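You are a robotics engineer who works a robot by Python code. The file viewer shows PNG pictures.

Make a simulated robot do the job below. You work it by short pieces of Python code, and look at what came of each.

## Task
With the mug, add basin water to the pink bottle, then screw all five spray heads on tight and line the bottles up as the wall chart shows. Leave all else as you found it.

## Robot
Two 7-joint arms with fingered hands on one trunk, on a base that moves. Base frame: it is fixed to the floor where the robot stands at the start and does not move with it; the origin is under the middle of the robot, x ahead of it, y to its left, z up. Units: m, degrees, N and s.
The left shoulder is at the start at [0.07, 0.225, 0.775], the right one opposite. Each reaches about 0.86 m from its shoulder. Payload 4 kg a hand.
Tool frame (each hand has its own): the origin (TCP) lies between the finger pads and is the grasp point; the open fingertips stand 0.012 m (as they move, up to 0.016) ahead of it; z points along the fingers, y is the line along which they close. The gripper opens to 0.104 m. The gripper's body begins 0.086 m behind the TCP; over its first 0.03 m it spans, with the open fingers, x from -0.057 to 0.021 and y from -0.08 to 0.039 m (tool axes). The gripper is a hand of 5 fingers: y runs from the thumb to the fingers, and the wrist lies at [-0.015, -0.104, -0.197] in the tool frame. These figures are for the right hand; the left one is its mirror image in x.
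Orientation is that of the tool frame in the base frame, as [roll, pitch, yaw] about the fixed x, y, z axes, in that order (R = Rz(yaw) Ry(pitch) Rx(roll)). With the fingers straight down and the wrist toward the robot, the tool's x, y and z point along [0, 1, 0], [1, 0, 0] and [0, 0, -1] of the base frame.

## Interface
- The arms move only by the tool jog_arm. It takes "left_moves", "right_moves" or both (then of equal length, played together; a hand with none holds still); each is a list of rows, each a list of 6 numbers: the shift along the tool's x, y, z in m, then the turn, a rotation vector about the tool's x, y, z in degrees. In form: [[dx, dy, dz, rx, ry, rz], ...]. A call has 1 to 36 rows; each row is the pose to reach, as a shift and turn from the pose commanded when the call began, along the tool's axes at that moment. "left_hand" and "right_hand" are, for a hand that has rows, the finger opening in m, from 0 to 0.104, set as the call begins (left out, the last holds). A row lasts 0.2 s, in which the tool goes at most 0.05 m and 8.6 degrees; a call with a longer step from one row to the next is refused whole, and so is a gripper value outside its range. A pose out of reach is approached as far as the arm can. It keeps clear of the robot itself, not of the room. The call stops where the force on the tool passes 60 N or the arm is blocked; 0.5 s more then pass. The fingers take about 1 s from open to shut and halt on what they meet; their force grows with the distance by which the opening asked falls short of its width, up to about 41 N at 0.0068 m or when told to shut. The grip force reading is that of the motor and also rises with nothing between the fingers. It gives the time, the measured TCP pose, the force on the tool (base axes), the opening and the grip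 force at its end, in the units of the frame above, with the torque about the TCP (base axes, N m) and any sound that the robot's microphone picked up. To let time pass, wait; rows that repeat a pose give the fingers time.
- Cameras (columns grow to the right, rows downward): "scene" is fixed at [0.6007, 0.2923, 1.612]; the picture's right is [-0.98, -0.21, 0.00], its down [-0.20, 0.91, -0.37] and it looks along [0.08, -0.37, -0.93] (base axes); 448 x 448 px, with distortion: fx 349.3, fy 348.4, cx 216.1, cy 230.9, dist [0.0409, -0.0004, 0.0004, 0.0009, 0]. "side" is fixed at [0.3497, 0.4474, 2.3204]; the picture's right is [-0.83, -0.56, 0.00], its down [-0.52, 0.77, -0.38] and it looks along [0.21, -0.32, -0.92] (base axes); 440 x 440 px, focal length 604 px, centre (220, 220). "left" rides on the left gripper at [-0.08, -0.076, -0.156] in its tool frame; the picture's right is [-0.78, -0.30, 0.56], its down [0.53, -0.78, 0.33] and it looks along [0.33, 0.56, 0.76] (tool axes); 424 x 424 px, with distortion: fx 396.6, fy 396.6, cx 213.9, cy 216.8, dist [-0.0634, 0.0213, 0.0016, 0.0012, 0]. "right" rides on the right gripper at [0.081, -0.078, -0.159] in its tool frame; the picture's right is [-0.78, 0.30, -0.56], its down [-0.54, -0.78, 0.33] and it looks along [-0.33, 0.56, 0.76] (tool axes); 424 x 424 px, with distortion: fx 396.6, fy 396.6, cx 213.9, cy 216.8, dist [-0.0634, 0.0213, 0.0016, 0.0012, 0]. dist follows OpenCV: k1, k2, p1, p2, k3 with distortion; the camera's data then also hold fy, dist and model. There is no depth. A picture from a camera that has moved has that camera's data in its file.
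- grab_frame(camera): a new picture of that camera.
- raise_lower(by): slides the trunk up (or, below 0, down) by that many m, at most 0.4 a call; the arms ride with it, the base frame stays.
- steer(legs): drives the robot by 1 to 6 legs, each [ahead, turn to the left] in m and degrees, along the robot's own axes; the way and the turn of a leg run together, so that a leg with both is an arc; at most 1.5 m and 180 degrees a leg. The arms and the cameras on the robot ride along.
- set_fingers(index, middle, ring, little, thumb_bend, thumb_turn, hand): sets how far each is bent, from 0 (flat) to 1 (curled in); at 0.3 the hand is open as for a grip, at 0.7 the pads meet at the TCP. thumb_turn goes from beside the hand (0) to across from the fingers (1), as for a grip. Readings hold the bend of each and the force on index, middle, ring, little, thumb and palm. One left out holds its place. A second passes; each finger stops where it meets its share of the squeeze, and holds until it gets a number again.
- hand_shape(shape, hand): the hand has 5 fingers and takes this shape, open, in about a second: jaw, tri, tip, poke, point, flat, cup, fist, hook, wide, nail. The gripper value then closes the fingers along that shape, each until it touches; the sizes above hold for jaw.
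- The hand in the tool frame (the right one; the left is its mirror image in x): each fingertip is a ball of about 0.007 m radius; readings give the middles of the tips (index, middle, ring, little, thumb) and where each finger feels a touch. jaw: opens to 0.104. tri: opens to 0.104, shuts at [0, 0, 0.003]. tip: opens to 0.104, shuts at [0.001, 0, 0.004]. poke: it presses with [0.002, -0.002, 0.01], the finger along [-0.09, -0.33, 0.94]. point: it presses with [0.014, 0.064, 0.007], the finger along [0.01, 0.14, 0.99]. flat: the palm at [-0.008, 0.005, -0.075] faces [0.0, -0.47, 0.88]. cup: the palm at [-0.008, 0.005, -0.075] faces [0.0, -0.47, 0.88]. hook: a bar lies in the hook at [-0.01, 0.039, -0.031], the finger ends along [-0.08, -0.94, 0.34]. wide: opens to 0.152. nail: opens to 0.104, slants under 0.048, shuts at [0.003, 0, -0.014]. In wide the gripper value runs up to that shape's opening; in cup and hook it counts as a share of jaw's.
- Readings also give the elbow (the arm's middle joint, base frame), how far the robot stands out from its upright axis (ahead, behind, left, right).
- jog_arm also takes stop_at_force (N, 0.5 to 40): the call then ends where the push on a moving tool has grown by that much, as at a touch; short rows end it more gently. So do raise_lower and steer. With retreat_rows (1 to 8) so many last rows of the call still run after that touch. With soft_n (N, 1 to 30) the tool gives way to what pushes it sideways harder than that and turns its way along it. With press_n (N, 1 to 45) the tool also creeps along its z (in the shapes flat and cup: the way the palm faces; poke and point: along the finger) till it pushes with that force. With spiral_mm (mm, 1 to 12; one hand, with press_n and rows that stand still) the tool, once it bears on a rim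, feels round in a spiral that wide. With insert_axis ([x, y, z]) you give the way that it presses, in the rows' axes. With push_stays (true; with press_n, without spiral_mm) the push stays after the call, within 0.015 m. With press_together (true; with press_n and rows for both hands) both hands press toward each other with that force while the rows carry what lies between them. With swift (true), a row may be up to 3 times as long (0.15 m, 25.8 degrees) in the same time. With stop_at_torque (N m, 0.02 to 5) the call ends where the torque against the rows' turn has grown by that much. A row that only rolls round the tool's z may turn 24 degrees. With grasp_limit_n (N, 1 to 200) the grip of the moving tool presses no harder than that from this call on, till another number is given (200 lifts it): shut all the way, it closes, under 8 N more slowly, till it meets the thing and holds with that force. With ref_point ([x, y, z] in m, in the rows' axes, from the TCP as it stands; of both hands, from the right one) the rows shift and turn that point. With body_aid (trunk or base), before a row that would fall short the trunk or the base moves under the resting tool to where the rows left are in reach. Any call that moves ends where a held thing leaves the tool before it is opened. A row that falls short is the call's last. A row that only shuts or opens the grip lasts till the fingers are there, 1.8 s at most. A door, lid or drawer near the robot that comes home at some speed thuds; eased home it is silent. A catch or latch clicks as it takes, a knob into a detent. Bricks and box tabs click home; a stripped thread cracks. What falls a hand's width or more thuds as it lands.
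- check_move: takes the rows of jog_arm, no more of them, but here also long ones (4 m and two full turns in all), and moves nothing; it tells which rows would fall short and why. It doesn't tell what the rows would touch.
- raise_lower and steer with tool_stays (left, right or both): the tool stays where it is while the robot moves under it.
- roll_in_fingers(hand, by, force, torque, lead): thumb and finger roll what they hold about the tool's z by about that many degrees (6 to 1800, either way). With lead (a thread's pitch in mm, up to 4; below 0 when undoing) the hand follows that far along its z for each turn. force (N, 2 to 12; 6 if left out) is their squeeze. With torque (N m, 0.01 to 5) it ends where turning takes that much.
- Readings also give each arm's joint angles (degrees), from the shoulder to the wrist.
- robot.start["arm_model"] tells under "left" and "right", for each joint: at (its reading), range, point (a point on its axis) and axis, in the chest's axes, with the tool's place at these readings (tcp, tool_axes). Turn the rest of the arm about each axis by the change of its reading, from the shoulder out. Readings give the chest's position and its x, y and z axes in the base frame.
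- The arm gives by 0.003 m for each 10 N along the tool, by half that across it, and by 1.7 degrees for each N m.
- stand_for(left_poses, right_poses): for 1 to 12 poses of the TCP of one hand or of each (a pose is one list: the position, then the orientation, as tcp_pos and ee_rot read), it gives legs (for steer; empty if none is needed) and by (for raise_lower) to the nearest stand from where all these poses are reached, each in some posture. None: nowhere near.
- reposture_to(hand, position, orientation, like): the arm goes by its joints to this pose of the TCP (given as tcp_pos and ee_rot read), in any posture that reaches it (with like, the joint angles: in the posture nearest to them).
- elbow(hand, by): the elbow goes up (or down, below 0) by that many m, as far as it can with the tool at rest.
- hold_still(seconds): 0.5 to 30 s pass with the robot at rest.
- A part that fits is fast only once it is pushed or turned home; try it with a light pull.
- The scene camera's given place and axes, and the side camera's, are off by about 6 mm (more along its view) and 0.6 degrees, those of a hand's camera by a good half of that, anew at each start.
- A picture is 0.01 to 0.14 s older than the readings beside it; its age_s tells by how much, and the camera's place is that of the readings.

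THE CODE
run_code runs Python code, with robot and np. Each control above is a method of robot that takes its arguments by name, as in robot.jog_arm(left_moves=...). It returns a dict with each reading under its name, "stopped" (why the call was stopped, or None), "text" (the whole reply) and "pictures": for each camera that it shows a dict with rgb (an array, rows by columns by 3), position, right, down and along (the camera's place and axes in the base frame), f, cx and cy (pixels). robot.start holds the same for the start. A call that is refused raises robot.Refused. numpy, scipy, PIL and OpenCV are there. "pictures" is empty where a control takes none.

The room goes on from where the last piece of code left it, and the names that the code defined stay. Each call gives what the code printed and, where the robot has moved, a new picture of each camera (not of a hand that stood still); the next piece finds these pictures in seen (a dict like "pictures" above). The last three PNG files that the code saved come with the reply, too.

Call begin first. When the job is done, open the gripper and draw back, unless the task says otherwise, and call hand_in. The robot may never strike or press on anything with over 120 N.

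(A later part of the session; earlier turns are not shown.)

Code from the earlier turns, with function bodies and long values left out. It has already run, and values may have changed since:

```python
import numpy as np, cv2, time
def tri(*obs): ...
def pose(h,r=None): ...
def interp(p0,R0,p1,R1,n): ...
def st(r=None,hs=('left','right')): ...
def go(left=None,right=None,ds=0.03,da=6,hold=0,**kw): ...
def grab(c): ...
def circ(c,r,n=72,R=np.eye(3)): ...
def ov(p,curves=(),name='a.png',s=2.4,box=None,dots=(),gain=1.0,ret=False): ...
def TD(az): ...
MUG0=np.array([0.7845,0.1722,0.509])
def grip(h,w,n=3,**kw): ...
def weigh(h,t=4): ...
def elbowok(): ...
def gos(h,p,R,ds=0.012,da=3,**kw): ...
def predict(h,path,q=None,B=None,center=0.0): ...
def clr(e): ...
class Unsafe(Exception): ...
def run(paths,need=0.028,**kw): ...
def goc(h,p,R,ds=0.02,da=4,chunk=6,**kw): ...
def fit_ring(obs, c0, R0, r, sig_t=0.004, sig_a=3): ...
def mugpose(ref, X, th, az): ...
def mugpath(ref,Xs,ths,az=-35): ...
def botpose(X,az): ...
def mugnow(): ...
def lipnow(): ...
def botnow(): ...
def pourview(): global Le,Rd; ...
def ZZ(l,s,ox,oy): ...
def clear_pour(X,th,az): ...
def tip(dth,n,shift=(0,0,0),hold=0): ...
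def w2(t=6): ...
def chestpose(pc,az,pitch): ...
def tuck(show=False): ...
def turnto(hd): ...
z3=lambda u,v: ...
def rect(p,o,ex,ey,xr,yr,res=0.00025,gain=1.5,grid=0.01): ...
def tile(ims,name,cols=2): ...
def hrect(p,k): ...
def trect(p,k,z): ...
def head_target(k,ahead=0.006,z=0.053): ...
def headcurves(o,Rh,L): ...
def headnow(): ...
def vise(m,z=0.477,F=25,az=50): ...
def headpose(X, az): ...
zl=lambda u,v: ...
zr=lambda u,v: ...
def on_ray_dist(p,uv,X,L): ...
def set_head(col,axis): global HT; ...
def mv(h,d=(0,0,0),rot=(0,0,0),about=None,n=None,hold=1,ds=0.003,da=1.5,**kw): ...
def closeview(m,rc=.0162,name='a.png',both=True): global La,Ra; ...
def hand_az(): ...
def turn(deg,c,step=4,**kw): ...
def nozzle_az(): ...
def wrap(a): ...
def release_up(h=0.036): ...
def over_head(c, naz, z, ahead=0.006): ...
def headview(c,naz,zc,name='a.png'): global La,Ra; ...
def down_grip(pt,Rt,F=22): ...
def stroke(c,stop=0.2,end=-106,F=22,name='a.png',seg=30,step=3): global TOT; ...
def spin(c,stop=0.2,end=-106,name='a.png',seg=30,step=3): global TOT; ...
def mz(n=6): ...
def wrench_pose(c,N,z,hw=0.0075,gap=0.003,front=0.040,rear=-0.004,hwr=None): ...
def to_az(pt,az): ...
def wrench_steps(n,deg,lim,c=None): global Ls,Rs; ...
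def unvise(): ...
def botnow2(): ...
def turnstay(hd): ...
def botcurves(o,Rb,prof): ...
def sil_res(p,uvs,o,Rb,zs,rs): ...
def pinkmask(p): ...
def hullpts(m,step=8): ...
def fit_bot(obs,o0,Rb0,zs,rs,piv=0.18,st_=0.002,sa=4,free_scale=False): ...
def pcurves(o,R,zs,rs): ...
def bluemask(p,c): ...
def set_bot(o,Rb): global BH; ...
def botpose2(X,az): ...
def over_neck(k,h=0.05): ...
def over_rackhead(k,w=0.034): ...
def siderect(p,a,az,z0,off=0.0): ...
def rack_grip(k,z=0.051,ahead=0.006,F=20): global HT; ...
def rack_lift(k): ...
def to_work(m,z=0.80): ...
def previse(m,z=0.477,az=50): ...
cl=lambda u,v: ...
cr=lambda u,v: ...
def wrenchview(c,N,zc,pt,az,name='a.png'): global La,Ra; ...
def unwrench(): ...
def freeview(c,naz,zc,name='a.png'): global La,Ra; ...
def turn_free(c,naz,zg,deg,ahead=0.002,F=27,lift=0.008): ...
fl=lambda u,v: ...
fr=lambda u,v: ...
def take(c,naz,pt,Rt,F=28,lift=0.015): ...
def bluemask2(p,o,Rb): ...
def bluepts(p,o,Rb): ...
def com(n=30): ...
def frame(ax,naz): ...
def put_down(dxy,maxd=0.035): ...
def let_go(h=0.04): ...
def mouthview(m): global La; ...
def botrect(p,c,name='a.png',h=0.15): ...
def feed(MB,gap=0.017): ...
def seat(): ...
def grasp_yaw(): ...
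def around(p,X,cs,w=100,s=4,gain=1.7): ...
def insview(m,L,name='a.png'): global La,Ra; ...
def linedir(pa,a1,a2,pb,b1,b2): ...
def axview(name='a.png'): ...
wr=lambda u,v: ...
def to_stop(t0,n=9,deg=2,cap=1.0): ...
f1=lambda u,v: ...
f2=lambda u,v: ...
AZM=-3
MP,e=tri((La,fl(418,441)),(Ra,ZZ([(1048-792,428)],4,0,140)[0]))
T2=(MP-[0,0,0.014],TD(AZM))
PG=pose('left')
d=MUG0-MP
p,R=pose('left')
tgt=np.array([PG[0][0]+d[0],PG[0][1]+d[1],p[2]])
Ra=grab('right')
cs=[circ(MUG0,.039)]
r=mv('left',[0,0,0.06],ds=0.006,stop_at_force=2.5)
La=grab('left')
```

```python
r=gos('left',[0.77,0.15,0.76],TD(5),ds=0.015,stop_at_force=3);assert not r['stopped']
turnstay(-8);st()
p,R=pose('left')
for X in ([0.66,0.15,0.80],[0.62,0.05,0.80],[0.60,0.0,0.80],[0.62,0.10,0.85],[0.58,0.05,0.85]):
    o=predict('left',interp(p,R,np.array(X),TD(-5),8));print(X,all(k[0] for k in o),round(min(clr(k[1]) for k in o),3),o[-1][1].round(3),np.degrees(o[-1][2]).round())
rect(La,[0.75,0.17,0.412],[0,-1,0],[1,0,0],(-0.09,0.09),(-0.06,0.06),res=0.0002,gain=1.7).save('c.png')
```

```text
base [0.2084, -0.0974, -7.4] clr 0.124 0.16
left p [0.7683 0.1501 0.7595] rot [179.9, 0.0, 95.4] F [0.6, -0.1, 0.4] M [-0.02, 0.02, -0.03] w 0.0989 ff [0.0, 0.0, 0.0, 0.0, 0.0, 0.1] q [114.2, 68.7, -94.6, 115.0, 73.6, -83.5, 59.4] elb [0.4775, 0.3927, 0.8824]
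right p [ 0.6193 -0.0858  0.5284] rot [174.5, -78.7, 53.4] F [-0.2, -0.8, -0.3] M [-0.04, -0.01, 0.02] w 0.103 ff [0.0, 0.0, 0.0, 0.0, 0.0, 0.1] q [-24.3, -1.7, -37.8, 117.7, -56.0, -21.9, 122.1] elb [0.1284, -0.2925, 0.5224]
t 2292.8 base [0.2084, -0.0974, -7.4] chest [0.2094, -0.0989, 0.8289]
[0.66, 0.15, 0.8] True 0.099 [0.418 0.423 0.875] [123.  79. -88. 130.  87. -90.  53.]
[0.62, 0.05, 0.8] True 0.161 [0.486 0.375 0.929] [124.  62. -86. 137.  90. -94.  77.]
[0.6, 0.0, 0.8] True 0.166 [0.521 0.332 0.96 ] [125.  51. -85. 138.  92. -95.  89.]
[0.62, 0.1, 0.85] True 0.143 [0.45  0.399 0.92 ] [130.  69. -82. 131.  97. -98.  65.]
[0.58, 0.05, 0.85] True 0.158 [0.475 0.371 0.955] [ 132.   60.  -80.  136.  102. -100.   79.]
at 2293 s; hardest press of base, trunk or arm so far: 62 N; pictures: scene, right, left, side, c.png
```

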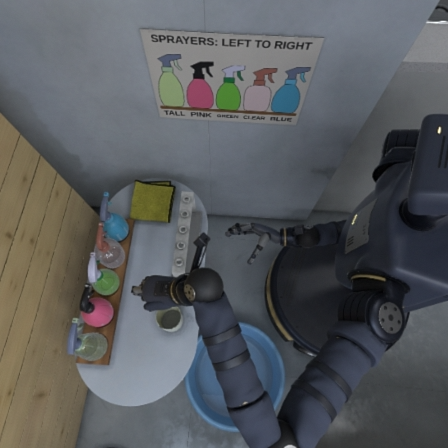

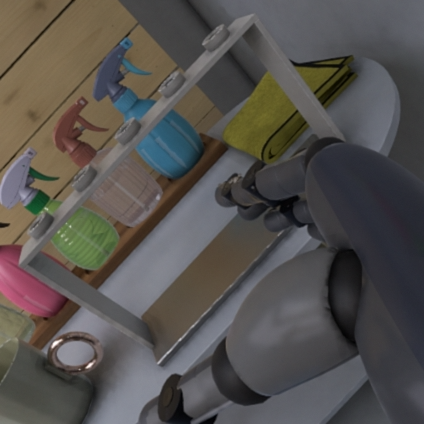

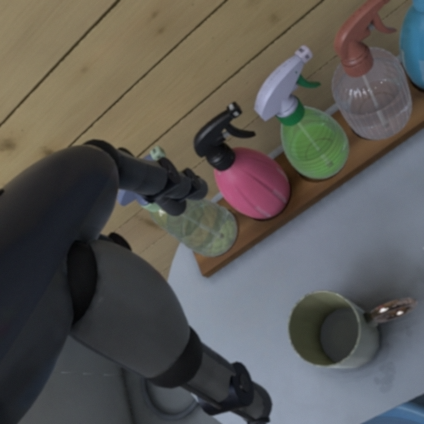

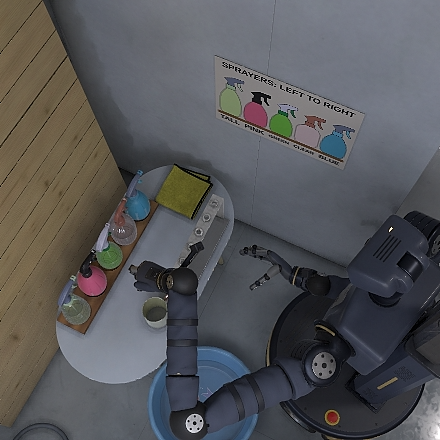

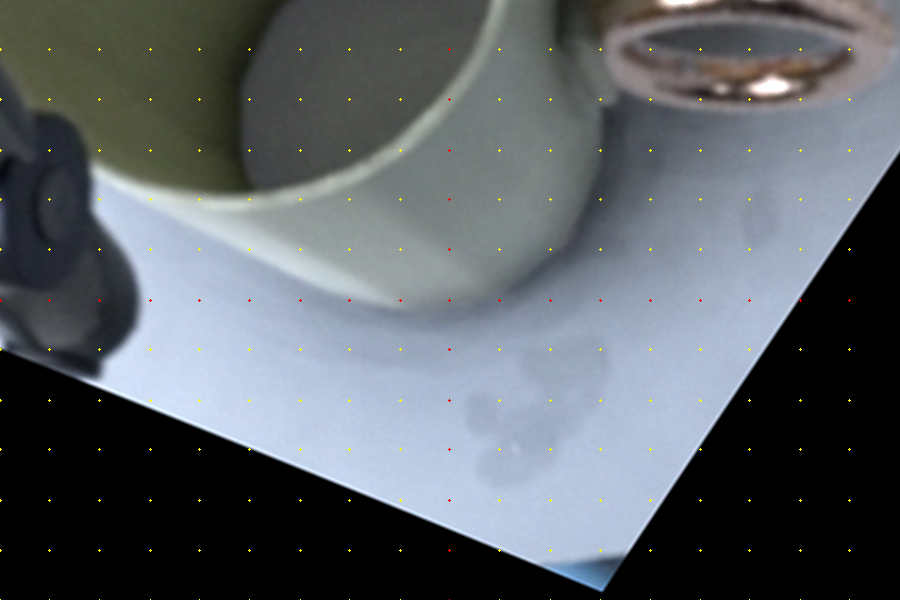

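```python
r=gos('left',[0.60,0.02,0.80],TD(-5),ds=0.015,stop_at_force=3);assert not r['stopped']
st()
s0=robot.start['pictures']['side'];s1=grab('side');c0=robot.start['pictures']['scene'];c1=grab('scene')
tile([ov(s0,[],gain=1.4,s=2.8,box=(40,150,280,440),ret=True),ov(s1,[],gain=1.4,s=2.8,box=(40,150,280,440),ret=True)],'a.png')
tile([ov(c0,[],gain=1.4,s=3,box=(60,170,300,440),ret=True),ov(c1,[],gain=1.4,s=3,box=(60,170,300,440),ret=True)],'b.png')
ov(c1,[],gain=1.3,s=5,box=(130,20,335,135),name='c.png')
```

```text
left p [0.5993 0.0192 0.8013] rot [180.0, 0.2, 85.0] F [0.4, 0.6, -0.1] M [0.01, 0.01, 0.03] w 0.0989 ff [0.0, 0.1, 0.0, 0.0, 0.0, 0.0] q [124.6, 55.8, -83.4, 139.1, 92.5, -95.7, 85.8] elb [0.5081, 0.3468, 0.9452]
right p [ 0.6192 -0.0858  0.5287] rot [174.5, -78.7, 53.4] F [-0.1, 0.2, -0.8] M [0.0, -0.02, 0.0] w 0.103 ff [0.1, 0.0, 0.0, 0.0, 0.0, 0.0] q [-24.3, -1.7, -37.9, 117.8, -55.9, -22.0, 122.1] elb [0.1284, -0.2925, 0.5224]
t 2302.2 base [0.2084, -0.0974, -7.4] chest [0.2099, -0.1009, 0.829]
at 2302 s; hardest press of base, trunk or arm so far: 62 N; pictures: scene, left, side, a.png, b.png, c.png
```

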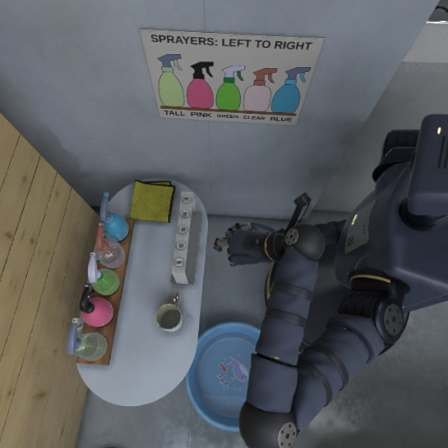

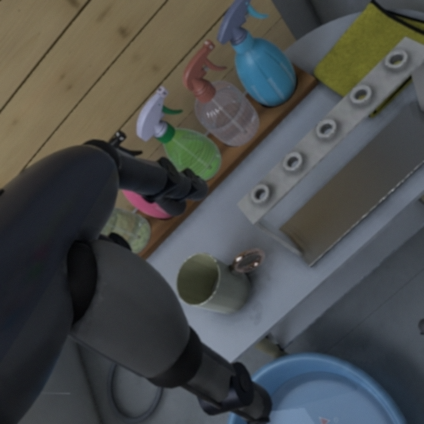

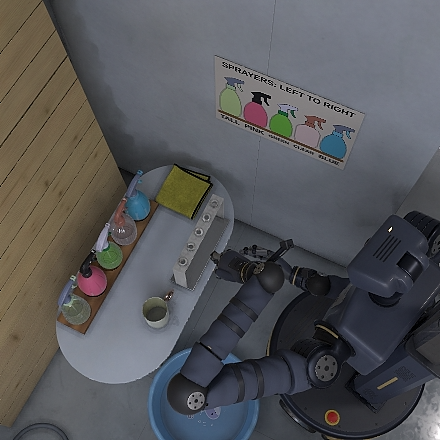

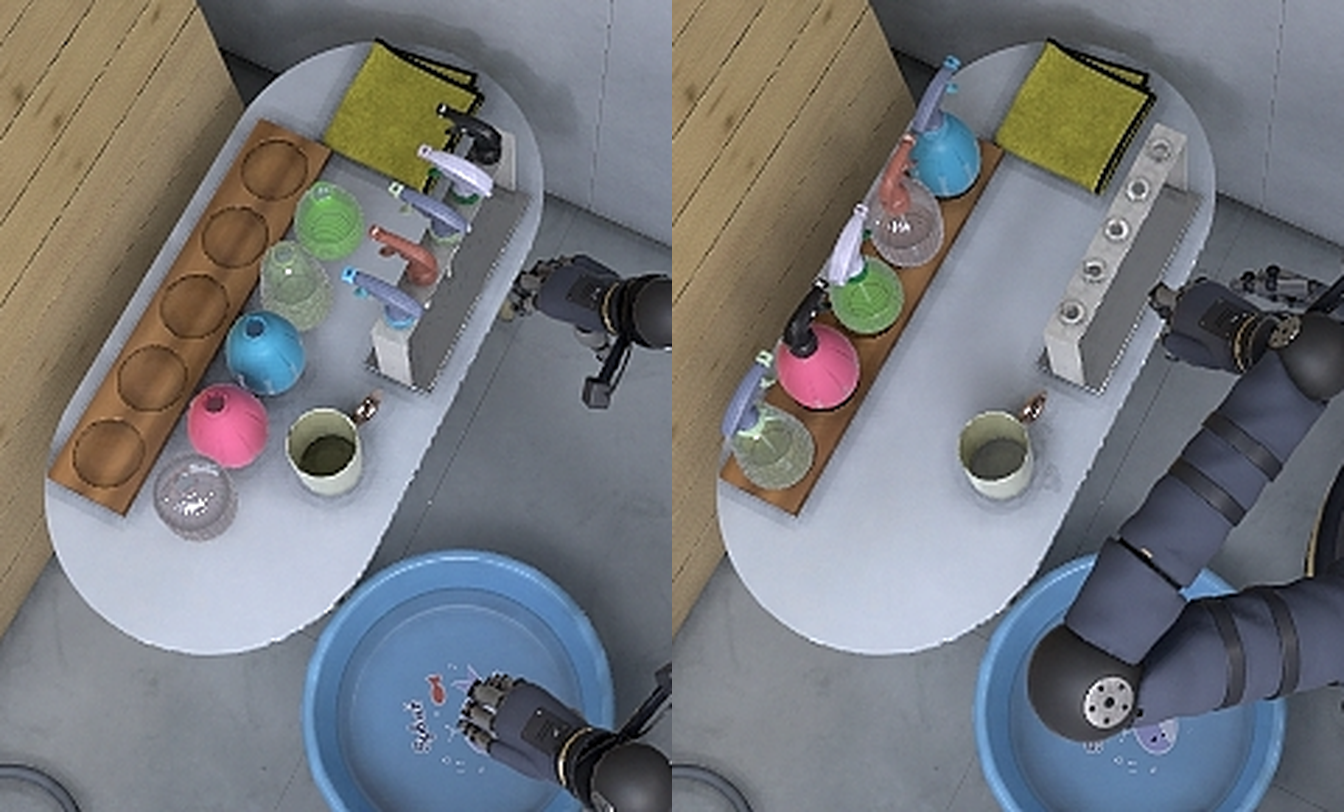

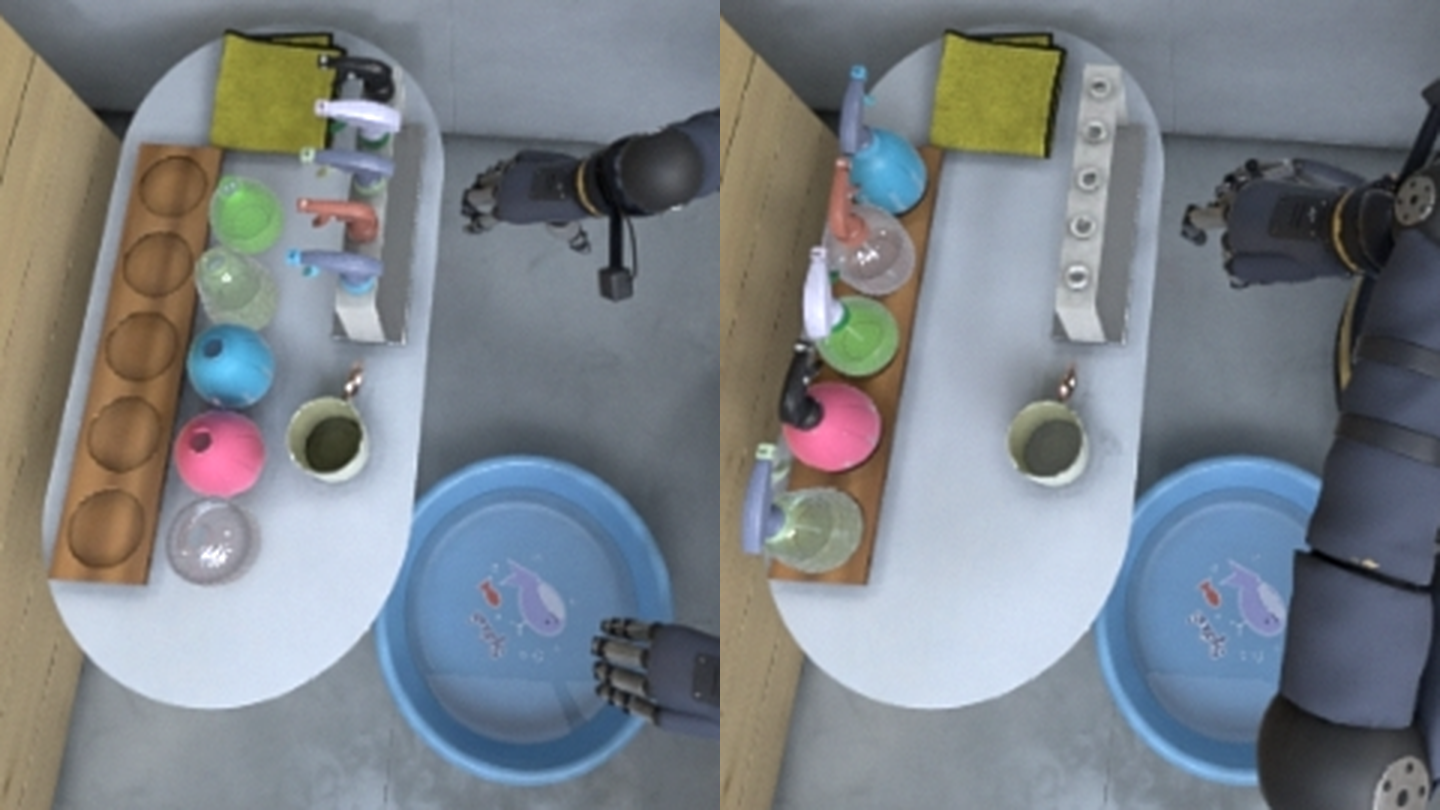

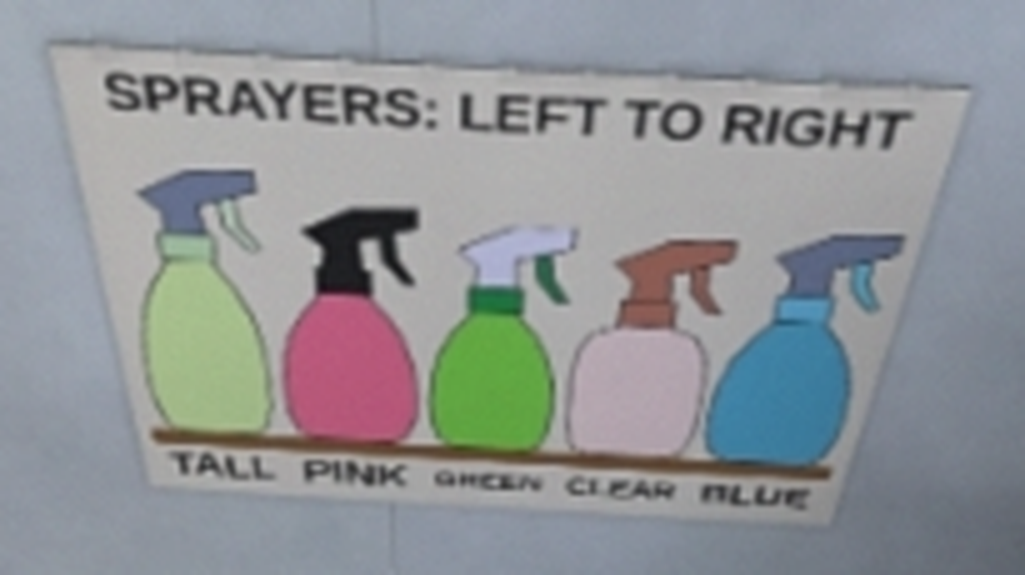

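Request:
hand_in()

```text
Handed in.
```

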